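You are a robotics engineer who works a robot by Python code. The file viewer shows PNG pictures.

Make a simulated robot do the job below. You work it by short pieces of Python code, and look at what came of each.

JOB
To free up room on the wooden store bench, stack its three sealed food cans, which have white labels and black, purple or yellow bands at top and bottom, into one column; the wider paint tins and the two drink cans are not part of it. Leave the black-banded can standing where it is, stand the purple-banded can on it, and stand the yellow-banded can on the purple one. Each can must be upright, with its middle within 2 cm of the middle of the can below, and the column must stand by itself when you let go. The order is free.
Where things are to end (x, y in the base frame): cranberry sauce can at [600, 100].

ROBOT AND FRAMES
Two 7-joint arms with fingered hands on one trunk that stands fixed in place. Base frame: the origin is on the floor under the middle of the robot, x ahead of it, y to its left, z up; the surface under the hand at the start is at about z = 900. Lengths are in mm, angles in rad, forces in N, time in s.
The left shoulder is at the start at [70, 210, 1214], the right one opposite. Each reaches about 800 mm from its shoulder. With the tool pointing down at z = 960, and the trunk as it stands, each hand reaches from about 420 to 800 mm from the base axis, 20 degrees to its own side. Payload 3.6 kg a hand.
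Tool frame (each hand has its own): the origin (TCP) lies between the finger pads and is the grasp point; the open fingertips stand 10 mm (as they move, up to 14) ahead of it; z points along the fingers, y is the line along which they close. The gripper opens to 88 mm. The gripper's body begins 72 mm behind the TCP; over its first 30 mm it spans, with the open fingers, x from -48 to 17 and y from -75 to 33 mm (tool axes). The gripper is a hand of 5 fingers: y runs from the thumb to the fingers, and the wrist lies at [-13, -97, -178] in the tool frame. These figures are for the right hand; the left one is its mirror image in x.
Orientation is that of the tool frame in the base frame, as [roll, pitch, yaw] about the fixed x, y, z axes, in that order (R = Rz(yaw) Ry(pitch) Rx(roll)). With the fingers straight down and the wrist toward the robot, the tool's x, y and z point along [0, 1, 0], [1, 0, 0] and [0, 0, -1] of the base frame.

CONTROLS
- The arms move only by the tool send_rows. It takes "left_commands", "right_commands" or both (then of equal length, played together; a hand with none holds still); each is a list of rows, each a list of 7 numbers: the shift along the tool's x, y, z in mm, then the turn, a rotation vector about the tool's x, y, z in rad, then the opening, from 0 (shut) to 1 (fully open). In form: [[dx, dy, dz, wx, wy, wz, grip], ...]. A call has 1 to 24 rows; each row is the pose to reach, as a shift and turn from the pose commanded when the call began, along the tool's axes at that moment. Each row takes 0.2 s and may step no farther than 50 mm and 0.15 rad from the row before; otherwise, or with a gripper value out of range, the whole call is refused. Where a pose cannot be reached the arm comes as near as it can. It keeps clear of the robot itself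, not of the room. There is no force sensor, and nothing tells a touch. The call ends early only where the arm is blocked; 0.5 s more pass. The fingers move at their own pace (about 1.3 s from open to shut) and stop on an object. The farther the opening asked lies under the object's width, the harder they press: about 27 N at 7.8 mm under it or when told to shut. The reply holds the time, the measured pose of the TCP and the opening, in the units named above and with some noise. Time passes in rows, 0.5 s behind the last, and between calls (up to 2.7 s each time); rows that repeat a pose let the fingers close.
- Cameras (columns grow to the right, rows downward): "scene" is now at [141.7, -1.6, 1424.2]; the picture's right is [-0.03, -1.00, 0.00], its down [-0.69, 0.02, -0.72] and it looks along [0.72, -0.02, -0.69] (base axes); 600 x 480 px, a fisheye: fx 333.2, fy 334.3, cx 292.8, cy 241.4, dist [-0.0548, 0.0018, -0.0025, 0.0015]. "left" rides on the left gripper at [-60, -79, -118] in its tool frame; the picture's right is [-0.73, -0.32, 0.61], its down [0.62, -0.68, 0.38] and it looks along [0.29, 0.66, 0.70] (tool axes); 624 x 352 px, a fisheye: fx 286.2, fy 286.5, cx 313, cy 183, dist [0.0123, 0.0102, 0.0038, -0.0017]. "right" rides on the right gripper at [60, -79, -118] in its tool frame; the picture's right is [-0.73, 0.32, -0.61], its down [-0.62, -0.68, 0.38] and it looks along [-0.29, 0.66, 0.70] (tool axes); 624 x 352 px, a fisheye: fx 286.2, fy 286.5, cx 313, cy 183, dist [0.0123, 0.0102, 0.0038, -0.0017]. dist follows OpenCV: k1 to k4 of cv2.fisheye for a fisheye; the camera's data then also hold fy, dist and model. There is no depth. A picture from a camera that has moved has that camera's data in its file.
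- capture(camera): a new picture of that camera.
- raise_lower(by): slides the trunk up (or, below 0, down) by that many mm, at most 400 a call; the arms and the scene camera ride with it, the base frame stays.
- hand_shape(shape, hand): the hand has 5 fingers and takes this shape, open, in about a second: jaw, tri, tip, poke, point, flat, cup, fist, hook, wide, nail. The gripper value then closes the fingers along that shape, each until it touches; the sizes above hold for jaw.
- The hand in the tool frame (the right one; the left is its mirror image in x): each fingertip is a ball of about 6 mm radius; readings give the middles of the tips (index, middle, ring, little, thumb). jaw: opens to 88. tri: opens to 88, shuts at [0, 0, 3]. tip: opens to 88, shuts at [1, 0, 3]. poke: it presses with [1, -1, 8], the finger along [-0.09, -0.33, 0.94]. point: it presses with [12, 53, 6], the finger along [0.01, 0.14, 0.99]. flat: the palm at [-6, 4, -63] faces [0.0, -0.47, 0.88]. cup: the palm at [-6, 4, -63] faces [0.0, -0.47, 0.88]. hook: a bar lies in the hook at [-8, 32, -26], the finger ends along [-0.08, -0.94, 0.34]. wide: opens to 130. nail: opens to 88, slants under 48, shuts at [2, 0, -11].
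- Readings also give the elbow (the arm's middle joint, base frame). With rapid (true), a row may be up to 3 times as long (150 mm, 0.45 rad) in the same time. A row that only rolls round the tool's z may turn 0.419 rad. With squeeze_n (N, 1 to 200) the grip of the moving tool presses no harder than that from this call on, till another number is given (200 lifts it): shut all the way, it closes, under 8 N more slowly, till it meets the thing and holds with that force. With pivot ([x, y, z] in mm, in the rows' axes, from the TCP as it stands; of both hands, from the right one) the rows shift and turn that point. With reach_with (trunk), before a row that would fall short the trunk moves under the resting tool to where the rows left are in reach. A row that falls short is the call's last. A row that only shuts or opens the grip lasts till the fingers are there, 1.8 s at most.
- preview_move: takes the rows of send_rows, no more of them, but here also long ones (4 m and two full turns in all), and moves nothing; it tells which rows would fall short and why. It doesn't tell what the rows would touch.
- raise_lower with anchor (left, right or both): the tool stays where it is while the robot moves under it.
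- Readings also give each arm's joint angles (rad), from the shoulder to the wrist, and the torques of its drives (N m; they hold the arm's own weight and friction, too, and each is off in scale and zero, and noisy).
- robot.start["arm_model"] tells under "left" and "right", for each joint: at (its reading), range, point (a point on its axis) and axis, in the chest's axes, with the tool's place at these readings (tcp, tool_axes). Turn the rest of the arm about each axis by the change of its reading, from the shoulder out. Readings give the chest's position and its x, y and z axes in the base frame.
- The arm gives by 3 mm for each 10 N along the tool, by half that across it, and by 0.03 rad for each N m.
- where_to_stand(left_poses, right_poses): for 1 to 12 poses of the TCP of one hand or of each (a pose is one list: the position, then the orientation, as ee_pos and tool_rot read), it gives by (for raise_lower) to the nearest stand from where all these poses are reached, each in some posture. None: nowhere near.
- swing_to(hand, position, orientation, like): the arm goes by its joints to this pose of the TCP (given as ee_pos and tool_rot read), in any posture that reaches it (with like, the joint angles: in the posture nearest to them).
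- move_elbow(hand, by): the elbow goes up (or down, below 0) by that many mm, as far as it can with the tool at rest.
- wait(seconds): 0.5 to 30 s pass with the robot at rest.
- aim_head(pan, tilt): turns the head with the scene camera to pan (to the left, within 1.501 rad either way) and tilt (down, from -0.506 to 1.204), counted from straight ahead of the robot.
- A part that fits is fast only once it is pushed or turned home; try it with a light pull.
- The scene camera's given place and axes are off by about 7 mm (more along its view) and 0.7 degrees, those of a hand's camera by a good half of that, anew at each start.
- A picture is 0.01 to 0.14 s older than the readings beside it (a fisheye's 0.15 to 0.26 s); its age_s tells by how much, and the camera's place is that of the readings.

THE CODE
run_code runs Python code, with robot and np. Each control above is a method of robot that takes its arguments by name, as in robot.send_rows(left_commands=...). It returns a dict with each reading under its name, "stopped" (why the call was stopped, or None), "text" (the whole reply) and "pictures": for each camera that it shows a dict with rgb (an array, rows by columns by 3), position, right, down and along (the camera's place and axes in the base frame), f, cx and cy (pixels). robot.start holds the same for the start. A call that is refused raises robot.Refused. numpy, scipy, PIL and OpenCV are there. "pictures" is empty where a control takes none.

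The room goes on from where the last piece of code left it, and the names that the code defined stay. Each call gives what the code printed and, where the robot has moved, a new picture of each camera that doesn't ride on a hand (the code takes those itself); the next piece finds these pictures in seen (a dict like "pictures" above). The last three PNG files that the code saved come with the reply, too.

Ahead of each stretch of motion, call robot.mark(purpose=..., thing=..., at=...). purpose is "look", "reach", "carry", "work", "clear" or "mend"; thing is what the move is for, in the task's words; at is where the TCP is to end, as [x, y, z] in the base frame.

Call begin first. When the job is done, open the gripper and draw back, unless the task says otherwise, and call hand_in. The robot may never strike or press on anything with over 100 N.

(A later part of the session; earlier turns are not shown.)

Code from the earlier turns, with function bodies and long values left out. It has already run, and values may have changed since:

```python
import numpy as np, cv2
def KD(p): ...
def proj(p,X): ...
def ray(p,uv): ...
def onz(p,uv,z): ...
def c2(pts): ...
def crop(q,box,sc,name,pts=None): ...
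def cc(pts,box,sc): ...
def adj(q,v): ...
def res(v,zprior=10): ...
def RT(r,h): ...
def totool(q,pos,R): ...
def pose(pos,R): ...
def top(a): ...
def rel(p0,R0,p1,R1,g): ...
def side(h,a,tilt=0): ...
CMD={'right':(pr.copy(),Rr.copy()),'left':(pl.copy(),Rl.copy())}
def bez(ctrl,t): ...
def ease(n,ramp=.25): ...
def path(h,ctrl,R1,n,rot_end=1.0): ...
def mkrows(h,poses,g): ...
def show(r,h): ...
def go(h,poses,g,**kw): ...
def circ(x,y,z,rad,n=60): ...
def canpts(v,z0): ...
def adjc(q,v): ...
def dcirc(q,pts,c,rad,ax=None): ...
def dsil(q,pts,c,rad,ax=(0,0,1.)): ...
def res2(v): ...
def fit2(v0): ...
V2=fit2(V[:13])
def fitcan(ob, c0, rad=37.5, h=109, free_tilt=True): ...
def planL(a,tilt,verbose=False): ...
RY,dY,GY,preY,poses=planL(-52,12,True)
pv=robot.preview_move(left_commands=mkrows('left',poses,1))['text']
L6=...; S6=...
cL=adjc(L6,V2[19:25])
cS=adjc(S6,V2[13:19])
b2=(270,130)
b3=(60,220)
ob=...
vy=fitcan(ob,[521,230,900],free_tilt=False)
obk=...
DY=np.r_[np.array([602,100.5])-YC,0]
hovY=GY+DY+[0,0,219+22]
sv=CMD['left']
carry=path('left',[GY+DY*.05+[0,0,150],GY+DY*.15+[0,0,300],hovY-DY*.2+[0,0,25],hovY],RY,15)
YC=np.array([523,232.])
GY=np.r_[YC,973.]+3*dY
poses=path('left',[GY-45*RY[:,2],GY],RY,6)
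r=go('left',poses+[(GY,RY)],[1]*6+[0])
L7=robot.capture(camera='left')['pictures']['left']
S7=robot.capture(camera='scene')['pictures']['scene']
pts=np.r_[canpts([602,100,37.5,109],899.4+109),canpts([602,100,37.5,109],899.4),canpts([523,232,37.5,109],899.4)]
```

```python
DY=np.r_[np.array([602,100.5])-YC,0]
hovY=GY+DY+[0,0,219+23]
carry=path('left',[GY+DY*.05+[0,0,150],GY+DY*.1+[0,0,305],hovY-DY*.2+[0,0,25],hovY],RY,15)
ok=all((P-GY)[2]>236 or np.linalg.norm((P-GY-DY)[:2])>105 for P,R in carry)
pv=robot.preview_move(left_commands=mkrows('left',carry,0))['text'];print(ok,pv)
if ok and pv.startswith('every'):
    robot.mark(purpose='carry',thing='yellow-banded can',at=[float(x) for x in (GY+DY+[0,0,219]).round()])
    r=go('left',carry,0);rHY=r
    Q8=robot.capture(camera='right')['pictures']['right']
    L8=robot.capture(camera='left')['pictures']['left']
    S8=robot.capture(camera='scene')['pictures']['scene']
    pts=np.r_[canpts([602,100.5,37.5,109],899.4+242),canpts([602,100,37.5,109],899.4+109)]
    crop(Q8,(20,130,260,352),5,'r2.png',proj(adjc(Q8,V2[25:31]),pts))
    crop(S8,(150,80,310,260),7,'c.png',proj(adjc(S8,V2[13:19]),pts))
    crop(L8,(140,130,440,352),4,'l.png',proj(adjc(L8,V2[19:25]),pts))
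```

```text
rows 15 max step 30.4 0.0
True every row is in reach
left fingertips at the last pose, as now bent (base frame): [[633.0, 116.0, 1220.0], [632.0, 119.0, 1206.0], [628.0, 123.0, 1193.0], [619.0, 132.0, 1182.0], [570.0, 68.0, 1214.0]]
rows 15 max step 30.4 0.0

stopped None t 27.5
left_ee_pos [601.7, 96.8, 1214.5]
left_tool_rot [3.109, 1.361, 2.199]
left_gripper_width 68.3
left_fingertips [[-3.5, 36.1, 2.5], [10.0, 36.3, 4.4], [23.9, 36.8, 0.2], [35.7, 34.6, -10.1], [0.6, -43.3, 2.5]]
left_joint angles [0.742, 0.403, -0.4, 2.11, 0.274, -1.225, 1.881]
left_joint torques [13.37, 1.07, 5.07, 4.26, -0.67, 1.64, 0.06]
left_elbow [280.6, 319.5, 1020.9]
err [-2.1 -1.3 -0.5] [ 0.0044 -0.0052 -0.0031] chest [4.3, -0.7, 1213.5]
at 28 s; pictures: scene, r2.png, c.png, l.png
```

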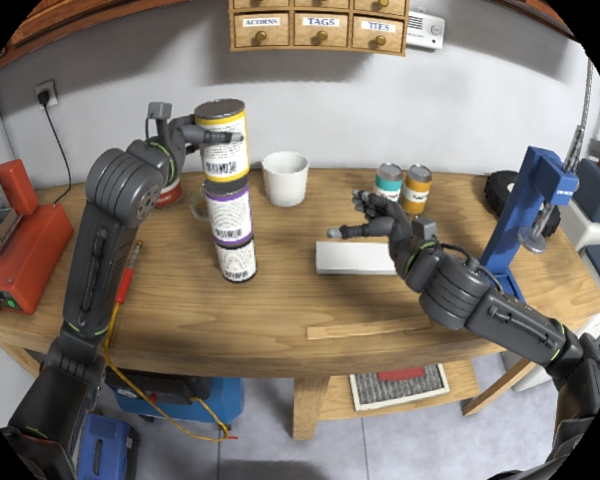

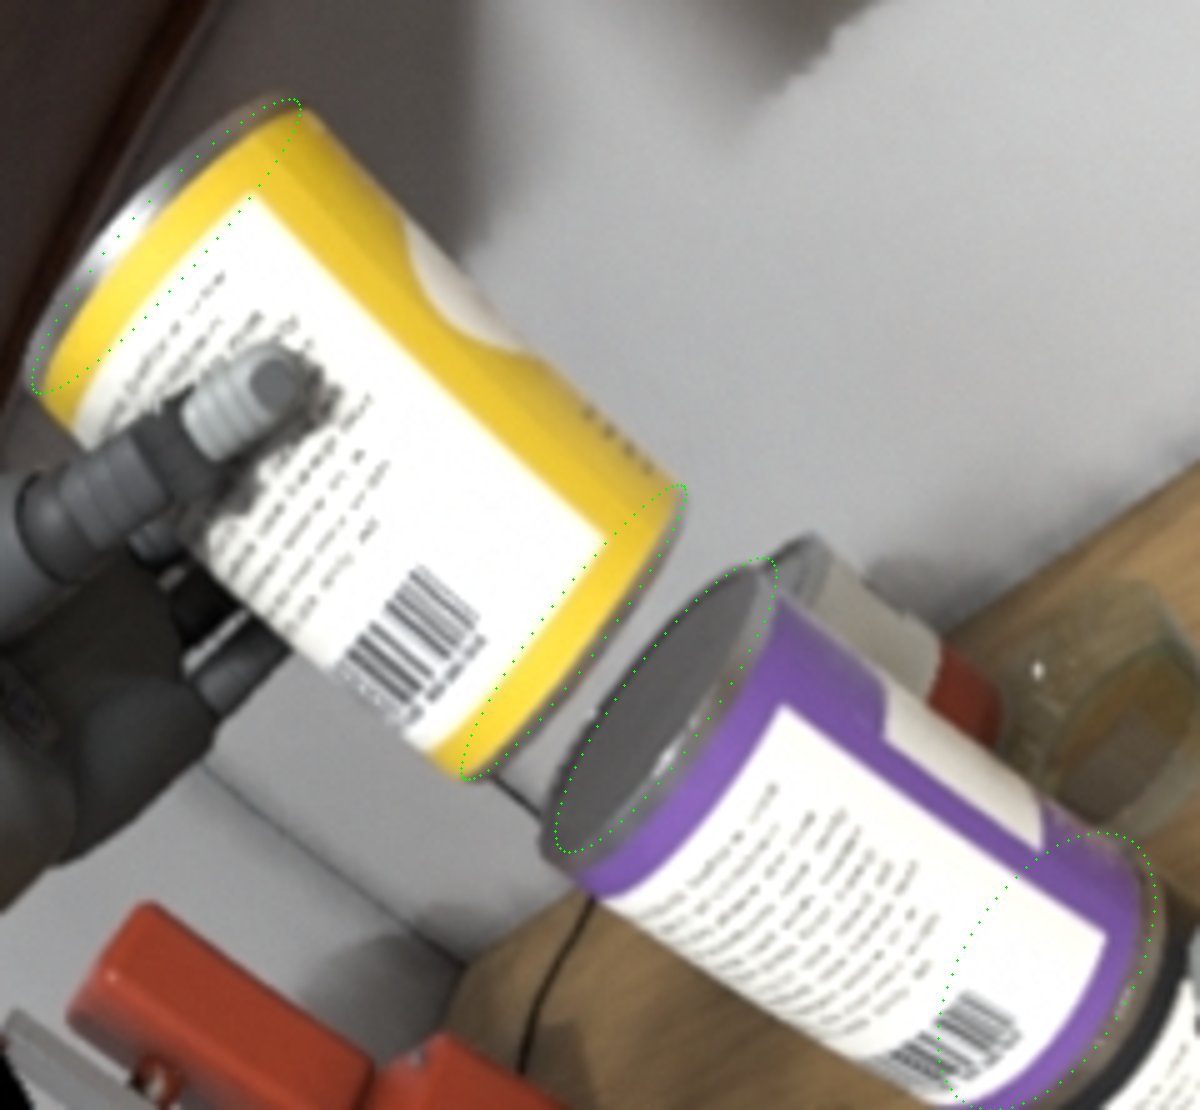

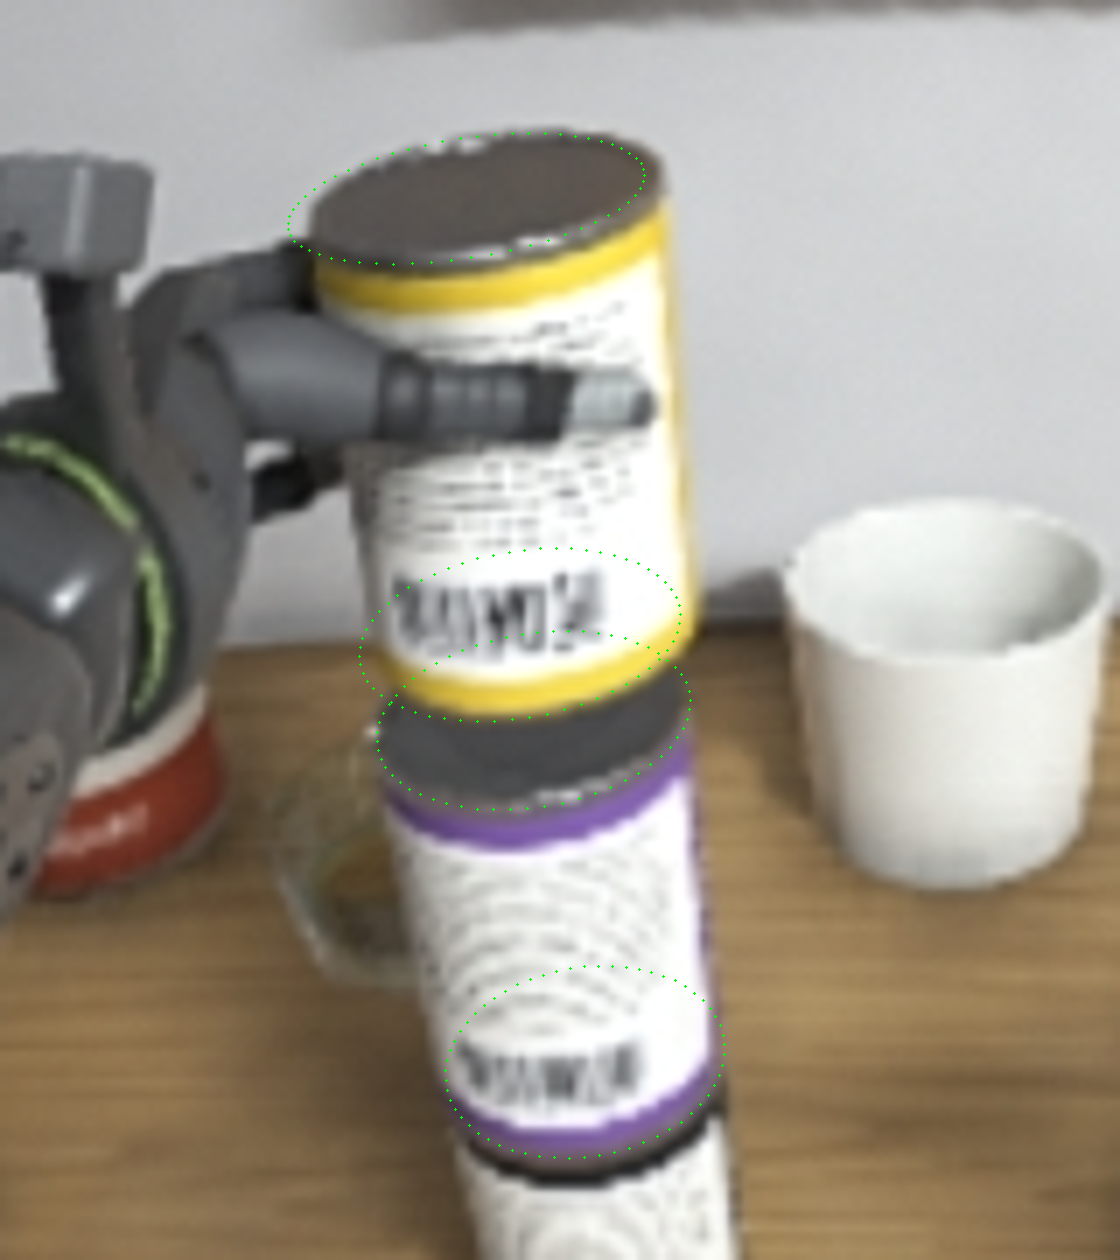

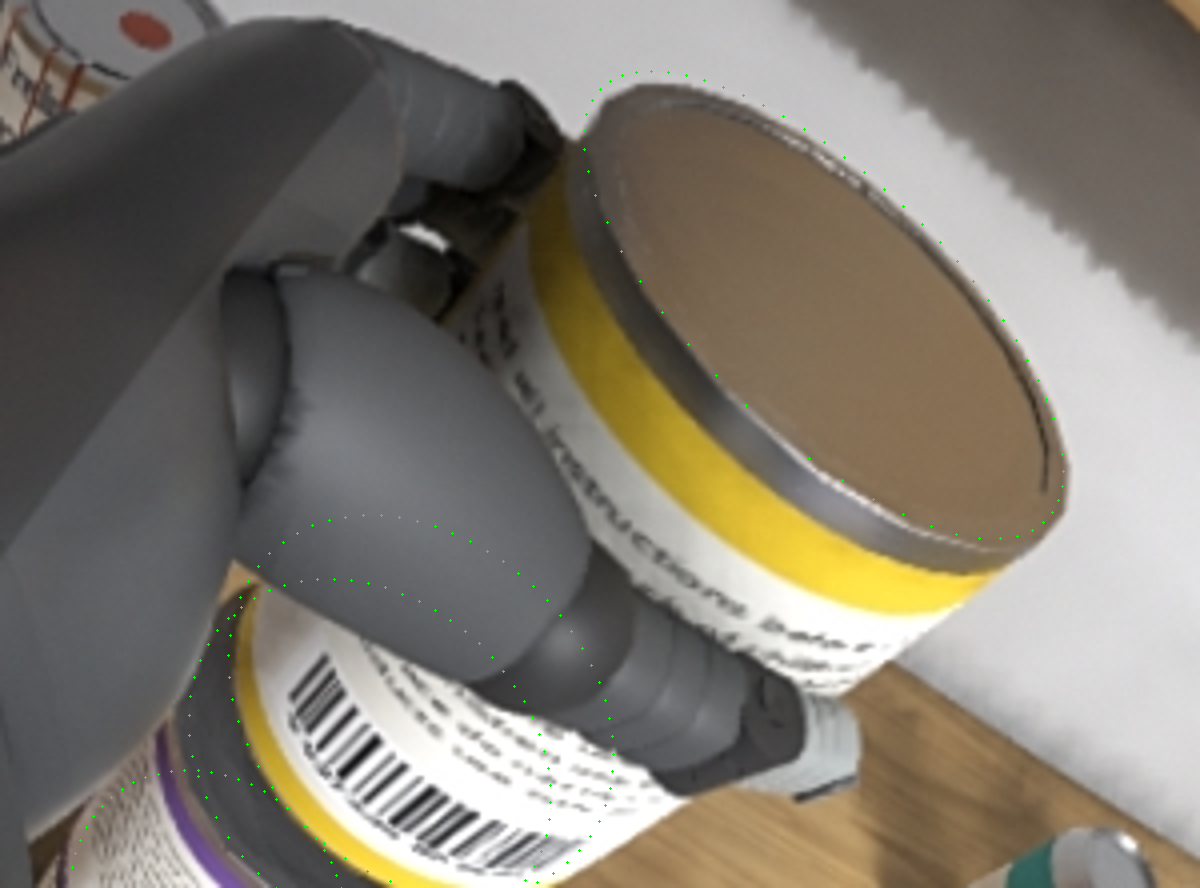

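```python
cS=adjc(S8,V2[13:19]);cL=adjc(L8,V2[19:25]);cR=adjc(Q8,V2[25:31])
bs=(150,80);bl=(140,130);br=(20,130)
ob=[(cS,'t',cc([(309,222),(350,175),(450,140),(550,128),(630,140),(666,180),(620,225),(520,258),(420,267),(340,255)],bs,7)),
(cS,'b',cc([(400,692),(450,716),(520,723),(600,708),(665,675),(698,635)],bs,7)),
(cR,'t',cc([(22,370),(50,310),(110,225),(190,145),(255,100),(285,94)],br,5)),
(cR,'b',cc([(475,782),(520,750),(590,675),(650,590),(686,515)],br,5)),
(cR,'s',cc([(330,130),(450,265),(560,380),(650,462),(50,415),(250,610),(400,733)],br,5)),
(cL,'t',cc([(605,110),(660,84),(750,105),(870,180),(980,290),(1050,400),(1069,480),(1040,532),(990,546),(900,522),(790,450),(690,340),(620,210)],bl,4)),
(cL,'b',cc([(232,660),(245,735),(290,815),(350,872)],bl,4))]
vy=fitcan(ob,[602,100,1141])
ob=[(cS,'t',cc([(378,740),(405,780),(480,805),(570,798),(650,765),(690,715)],bs,7)),
(cS,'b',cc([(470,1128),(530,1155),(600,1155),(670,1130)],bs,7)),
(cR,'t',cc([(540,835),(565,770),(620,680),(690,600),(750,560),(768,580),(735,665),(670,765),(600,835),(560,852)],br,5)),
(cR,'s',cc([(600,905),(720,980),(850,1058),(800,607),(900,688),(1050,797)],br,5)),
(cL,'t',cc([(178,740),(205,815),(260,878)],bl,4))]
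vp=fitcan(ob,[602,100,1009],free_tilt=False)
print('shift',(vp[:3]+[0,0,109]-vy[:3]).round(1))
```

```text
foot [ 599.9   98.6 1141.6] top [ 600.8   98.4 1250.6] lean deg [ 0.5 -0.1] rms 1.18
foot [ 599.   100.5 1010.3] top [ 599.   100.5 1119.3] lean deg [ 0. -0.] rms 0.84
shift [ -0.9   1.9 -22.3]
at 28 s; pictures: none, as the robot has not moved
```

```python
PLY=hovY+[0,3,-22.5]
robot.mark(purpose='carry',thing='yellow-banded can',at=[float(x) for x in PLY.round()])
poses=[(hovY+np.array(d),RY) for d in [(0,1.8,-6),(0,3,-12.5),(0,3,-17.5),(0,3,-20.5),(0,3,-22.5)]]
r=go('left',poses,0)
Q9=robot.capture(camera='right')['pictures']['right']
L9=robot.capture(camera='left')['pictures']['left']
S9=robot.capture(camera='scene')['pictures']['scene']
crop(Q9,(20,130,260,352),5,'r2.png')
crop(S9,(150,80,310,300),6,'c.png')
crop(L9,(140,130,440,352),4,'l.png')
restL=np.array([505,285,1225.])
backL=path('left',[PLY-90*RY[:,2],PLY-130*RY[:,2],restL],RY,9)
for P,R in backL: print((R.T@(P-PLY)).round())
print(robot.preview_move(left_commands=mkrows('left',[(PLY,RY)]+backL,1))['text'])
```

```text
rows 5 max step 6.6 0.0

stopped None t 29.1
left_ee_pos [603.2, 100.6, 1194.7]
left_tool_rot [3.109, 1.359, 2.199]
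left_gripper_width 68.4
left_fingertips [[-3.5, 35.1, 2.9], [10.0, 36.3, 4.4], [22.9, 36.9, 0.3], [37.3, 34.5, -9.4], [0.6, -43.3, 2.5]]
left_joint angles [0.681, 0.412, -0.394, 2.108, 0.257, -1.173, 1.874]
left_joint torques [10.93, 1.28, 3.03, 2.79, -0.03, 0.61, -0.04]
left_elbow [268.7, 321.9, 1009.1]
err [-0.6 -0.5  2.2] [ 0.006  -0.004  -0.0031] chest [2.5, -0.0, 1214.1]
[  0.   0. -10.]
[  0.   0. -32.]
[  0.   1. -62.]
[  1.   2. -92.]
[   2.    7. -122.]
[   4.   14. -151.]
[   7.   23. -179.]
[  10.   31. -199.]
[  11.   35. -208.]
rows 10 max step 30.1 0.0
every row is in reach
left fingertips at the last pose, as now bent (base frame): [[533.0, 302.0, 1229.0], [533.0, 305.0, 1215.0], [530.0, 310.0, 1203.0], [520.0, 319.0, 1192.0], [470.0, 255.0, 1224.0]]
at 29 s; pictures: scene, r2.png, c.png, l.png
```

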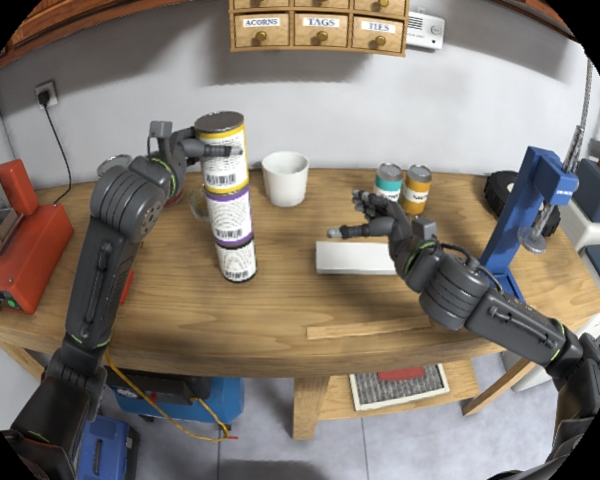

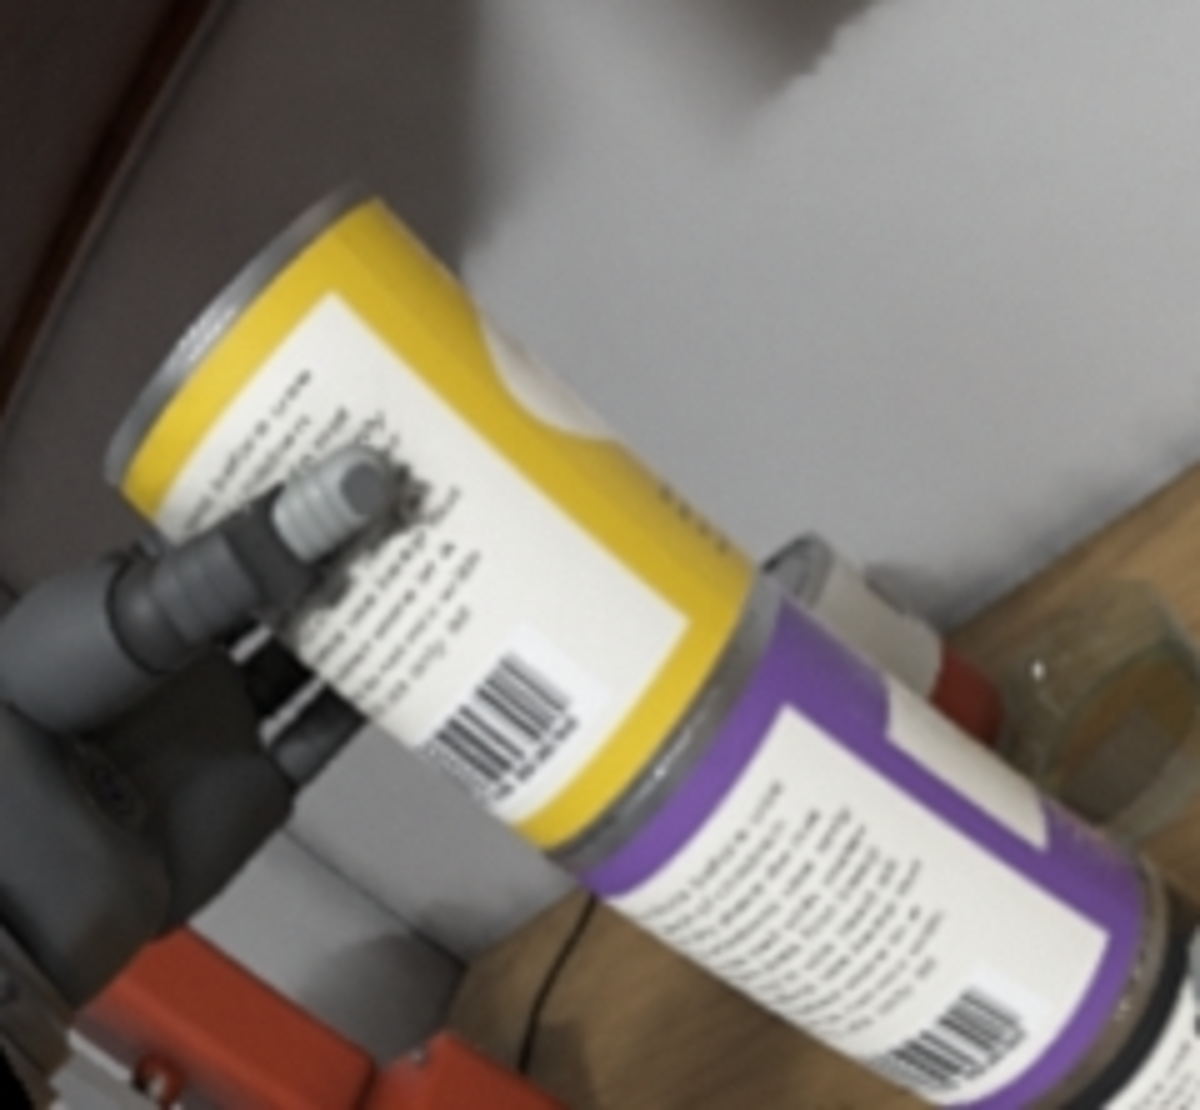

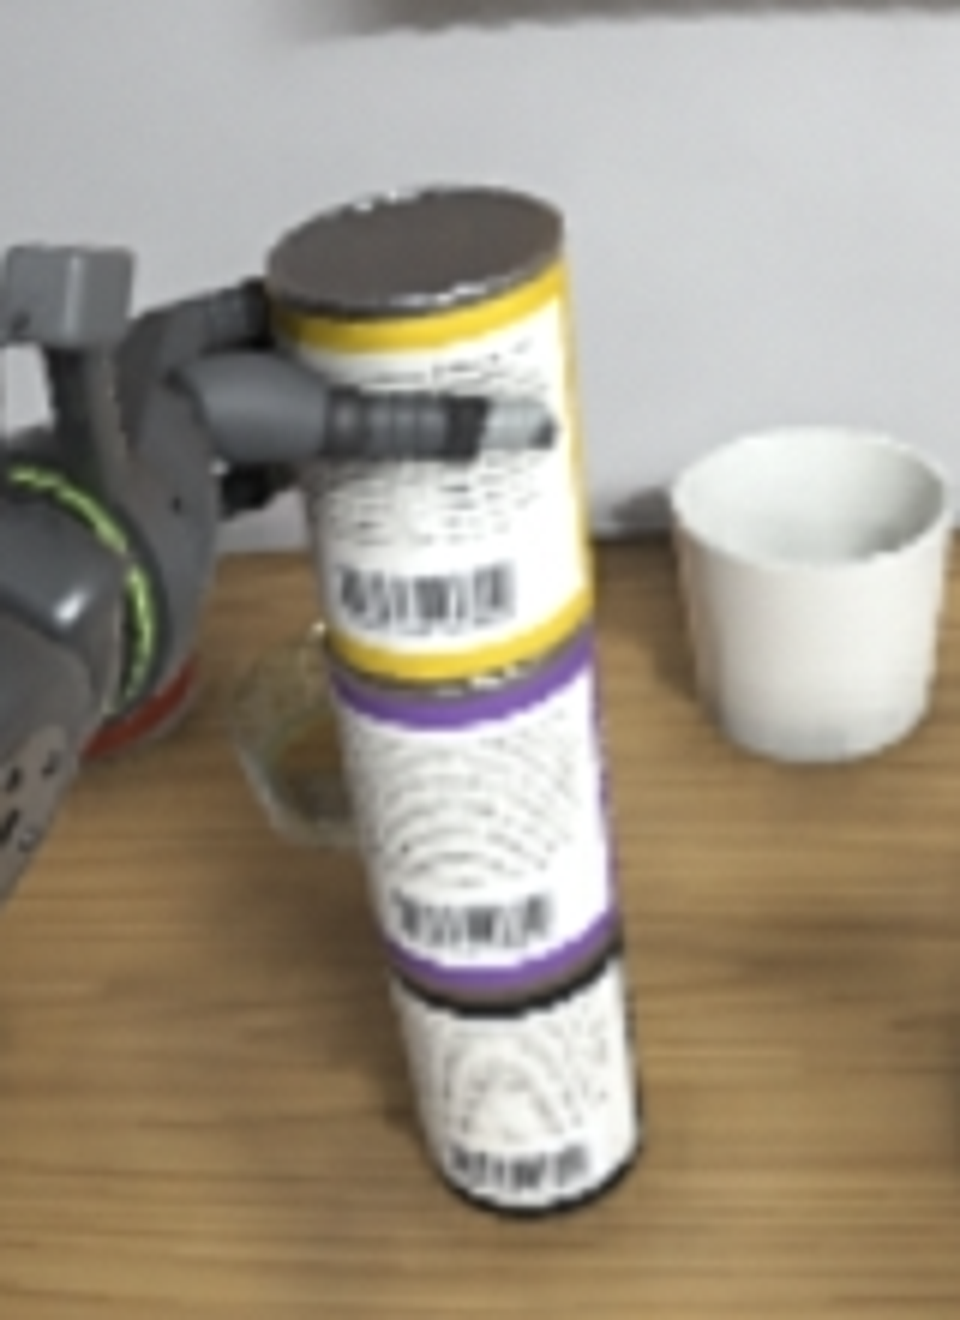

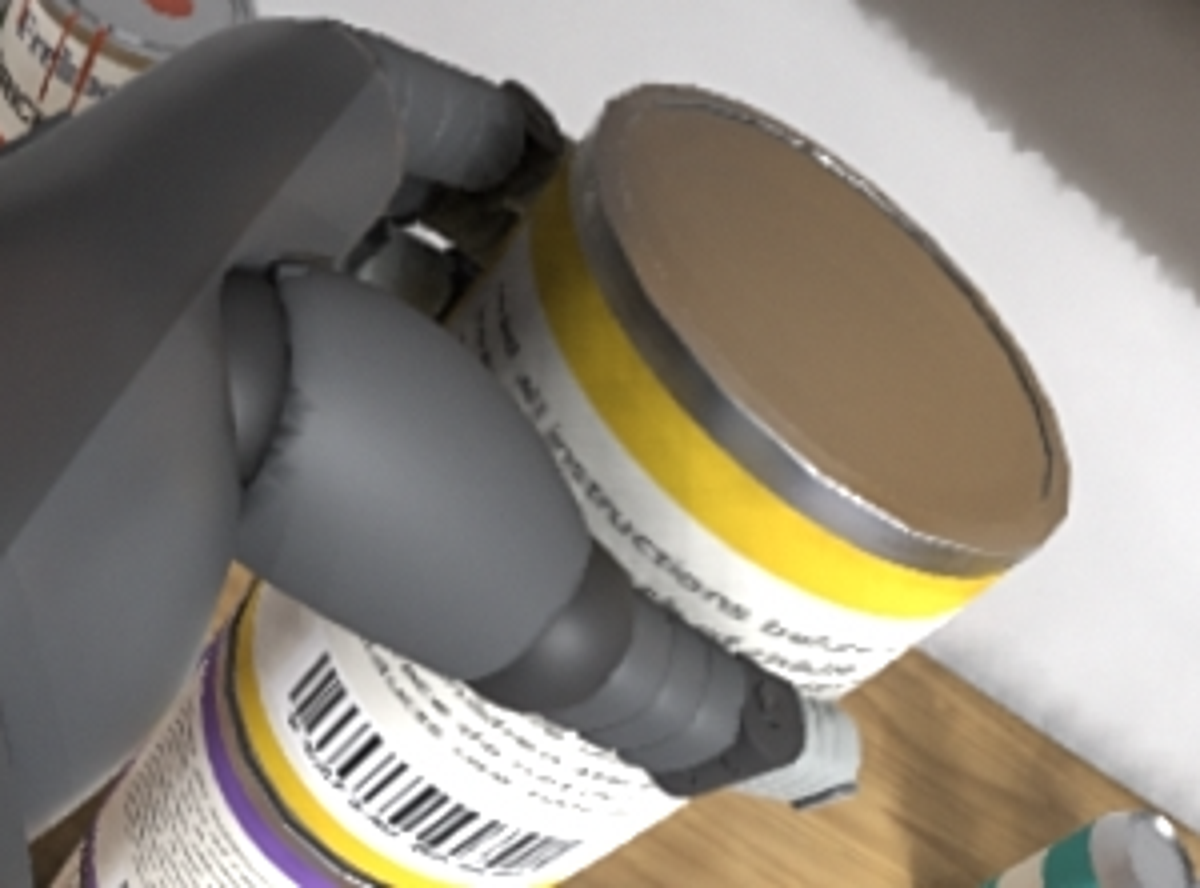

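```python
robot.mark(purpose='clear',thing='yellow-banded can',at=[float(x) for x in restL])
r=go('left',[(PLY,RY)]+backL,1)
QA=robot.capture(camera='right')['pictures']['right']
LA=robot.capture(camera='left')['pictures']['left']
SA=robot.capture(camera='scene')['pictures']['scene']
pts=np.concatenate([circ(601,100.5,899.4+110*i,37.5) for i in range(4)])
crop(QA,(0,0,624,352),2,'r2.png',proj(adjc(QA,V2[25:31]),pts))
crop(SA,(150,80,310,300),6,'c.png',proj(adjc(SA,V2[13:19]),pts))
crop(LA,(0,0,624,352),2,'l.png',proj(adjc(LA,V2[19:25]),pts))
print(r['right_gripper_width'],r['right_ee_pos'])
```

```text
rows 10 max step 30.1 0.0

stopped None t 32.8
left_ee_pos [504.0, 284.7, 1225.3]
left_tool_rot [3.14, 1.357, 2.227]
left_gripper_width 87.9
left_fingertips [[-5.7, 50.0, 1.3], [9.4, 49.5, 3.6], [22.8, 50.3, 1.0], [36.7, 47.8, -15.9], [-0.1, -50.5, 1.5]]
left_joint angles [0.234, 0.864, 0.326, 2.318, 0.944, -1.08, 1.689]
left_joint torques [6.73, 8.58, 4.36, 1.44, -0.14, 0.79, -0.15]
left_elbow [140.9, 451.0, 1033.3]
err [-1.  -0.3  0.3] [ 0.0036  0.0024 -0.0055] chest [2.2, 0.6, 1214.0]
83.4 [524.3, -84.0, 1110.6]
at 33 s; pictures: scene, r2.png, c.png, l.png
```

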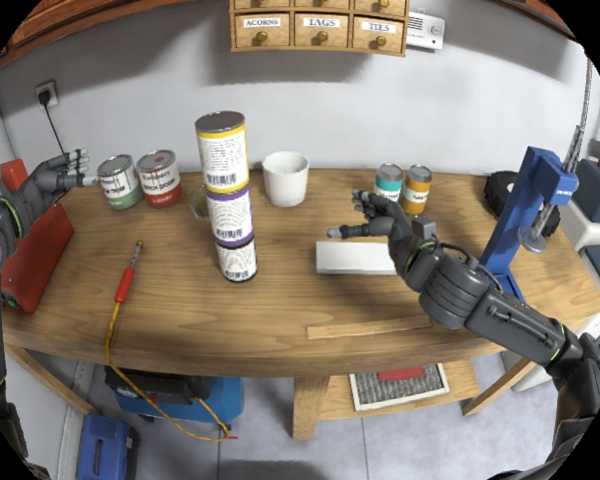

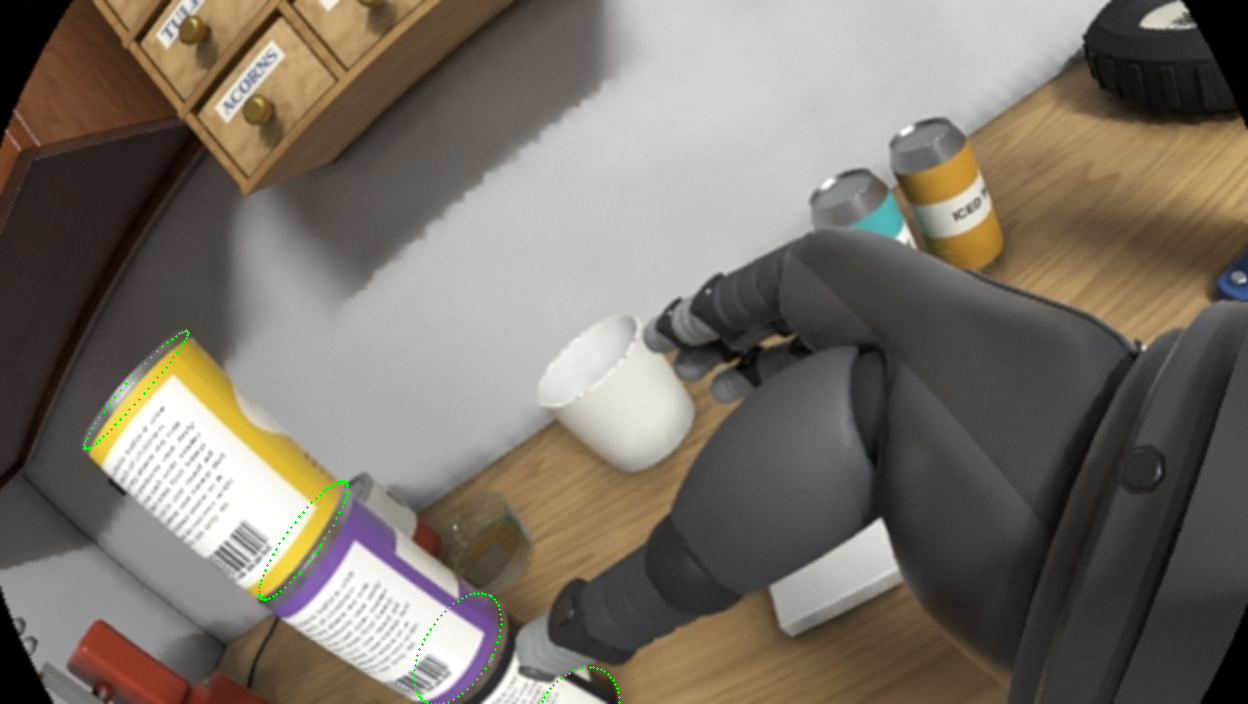

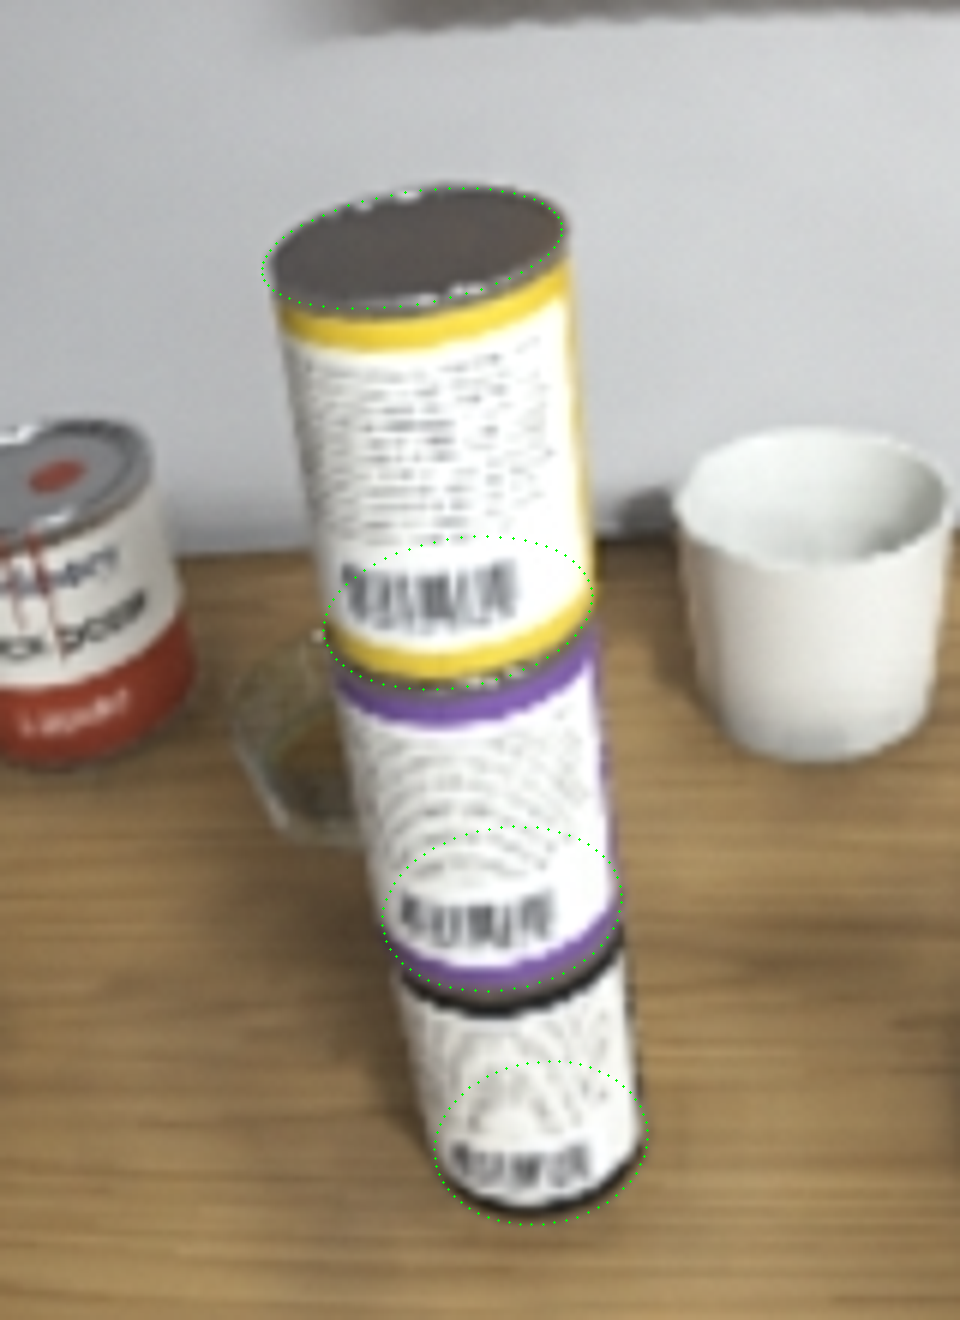

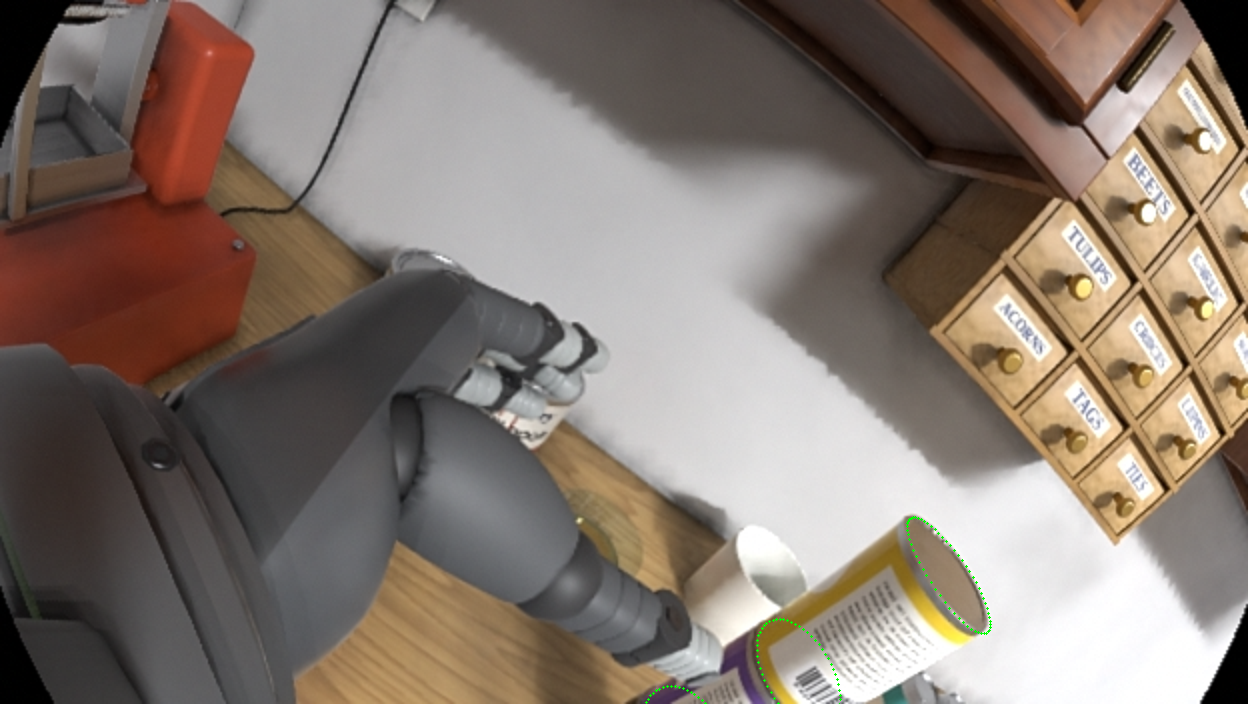

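Request:
hand_in()

```text
Handed in.
```

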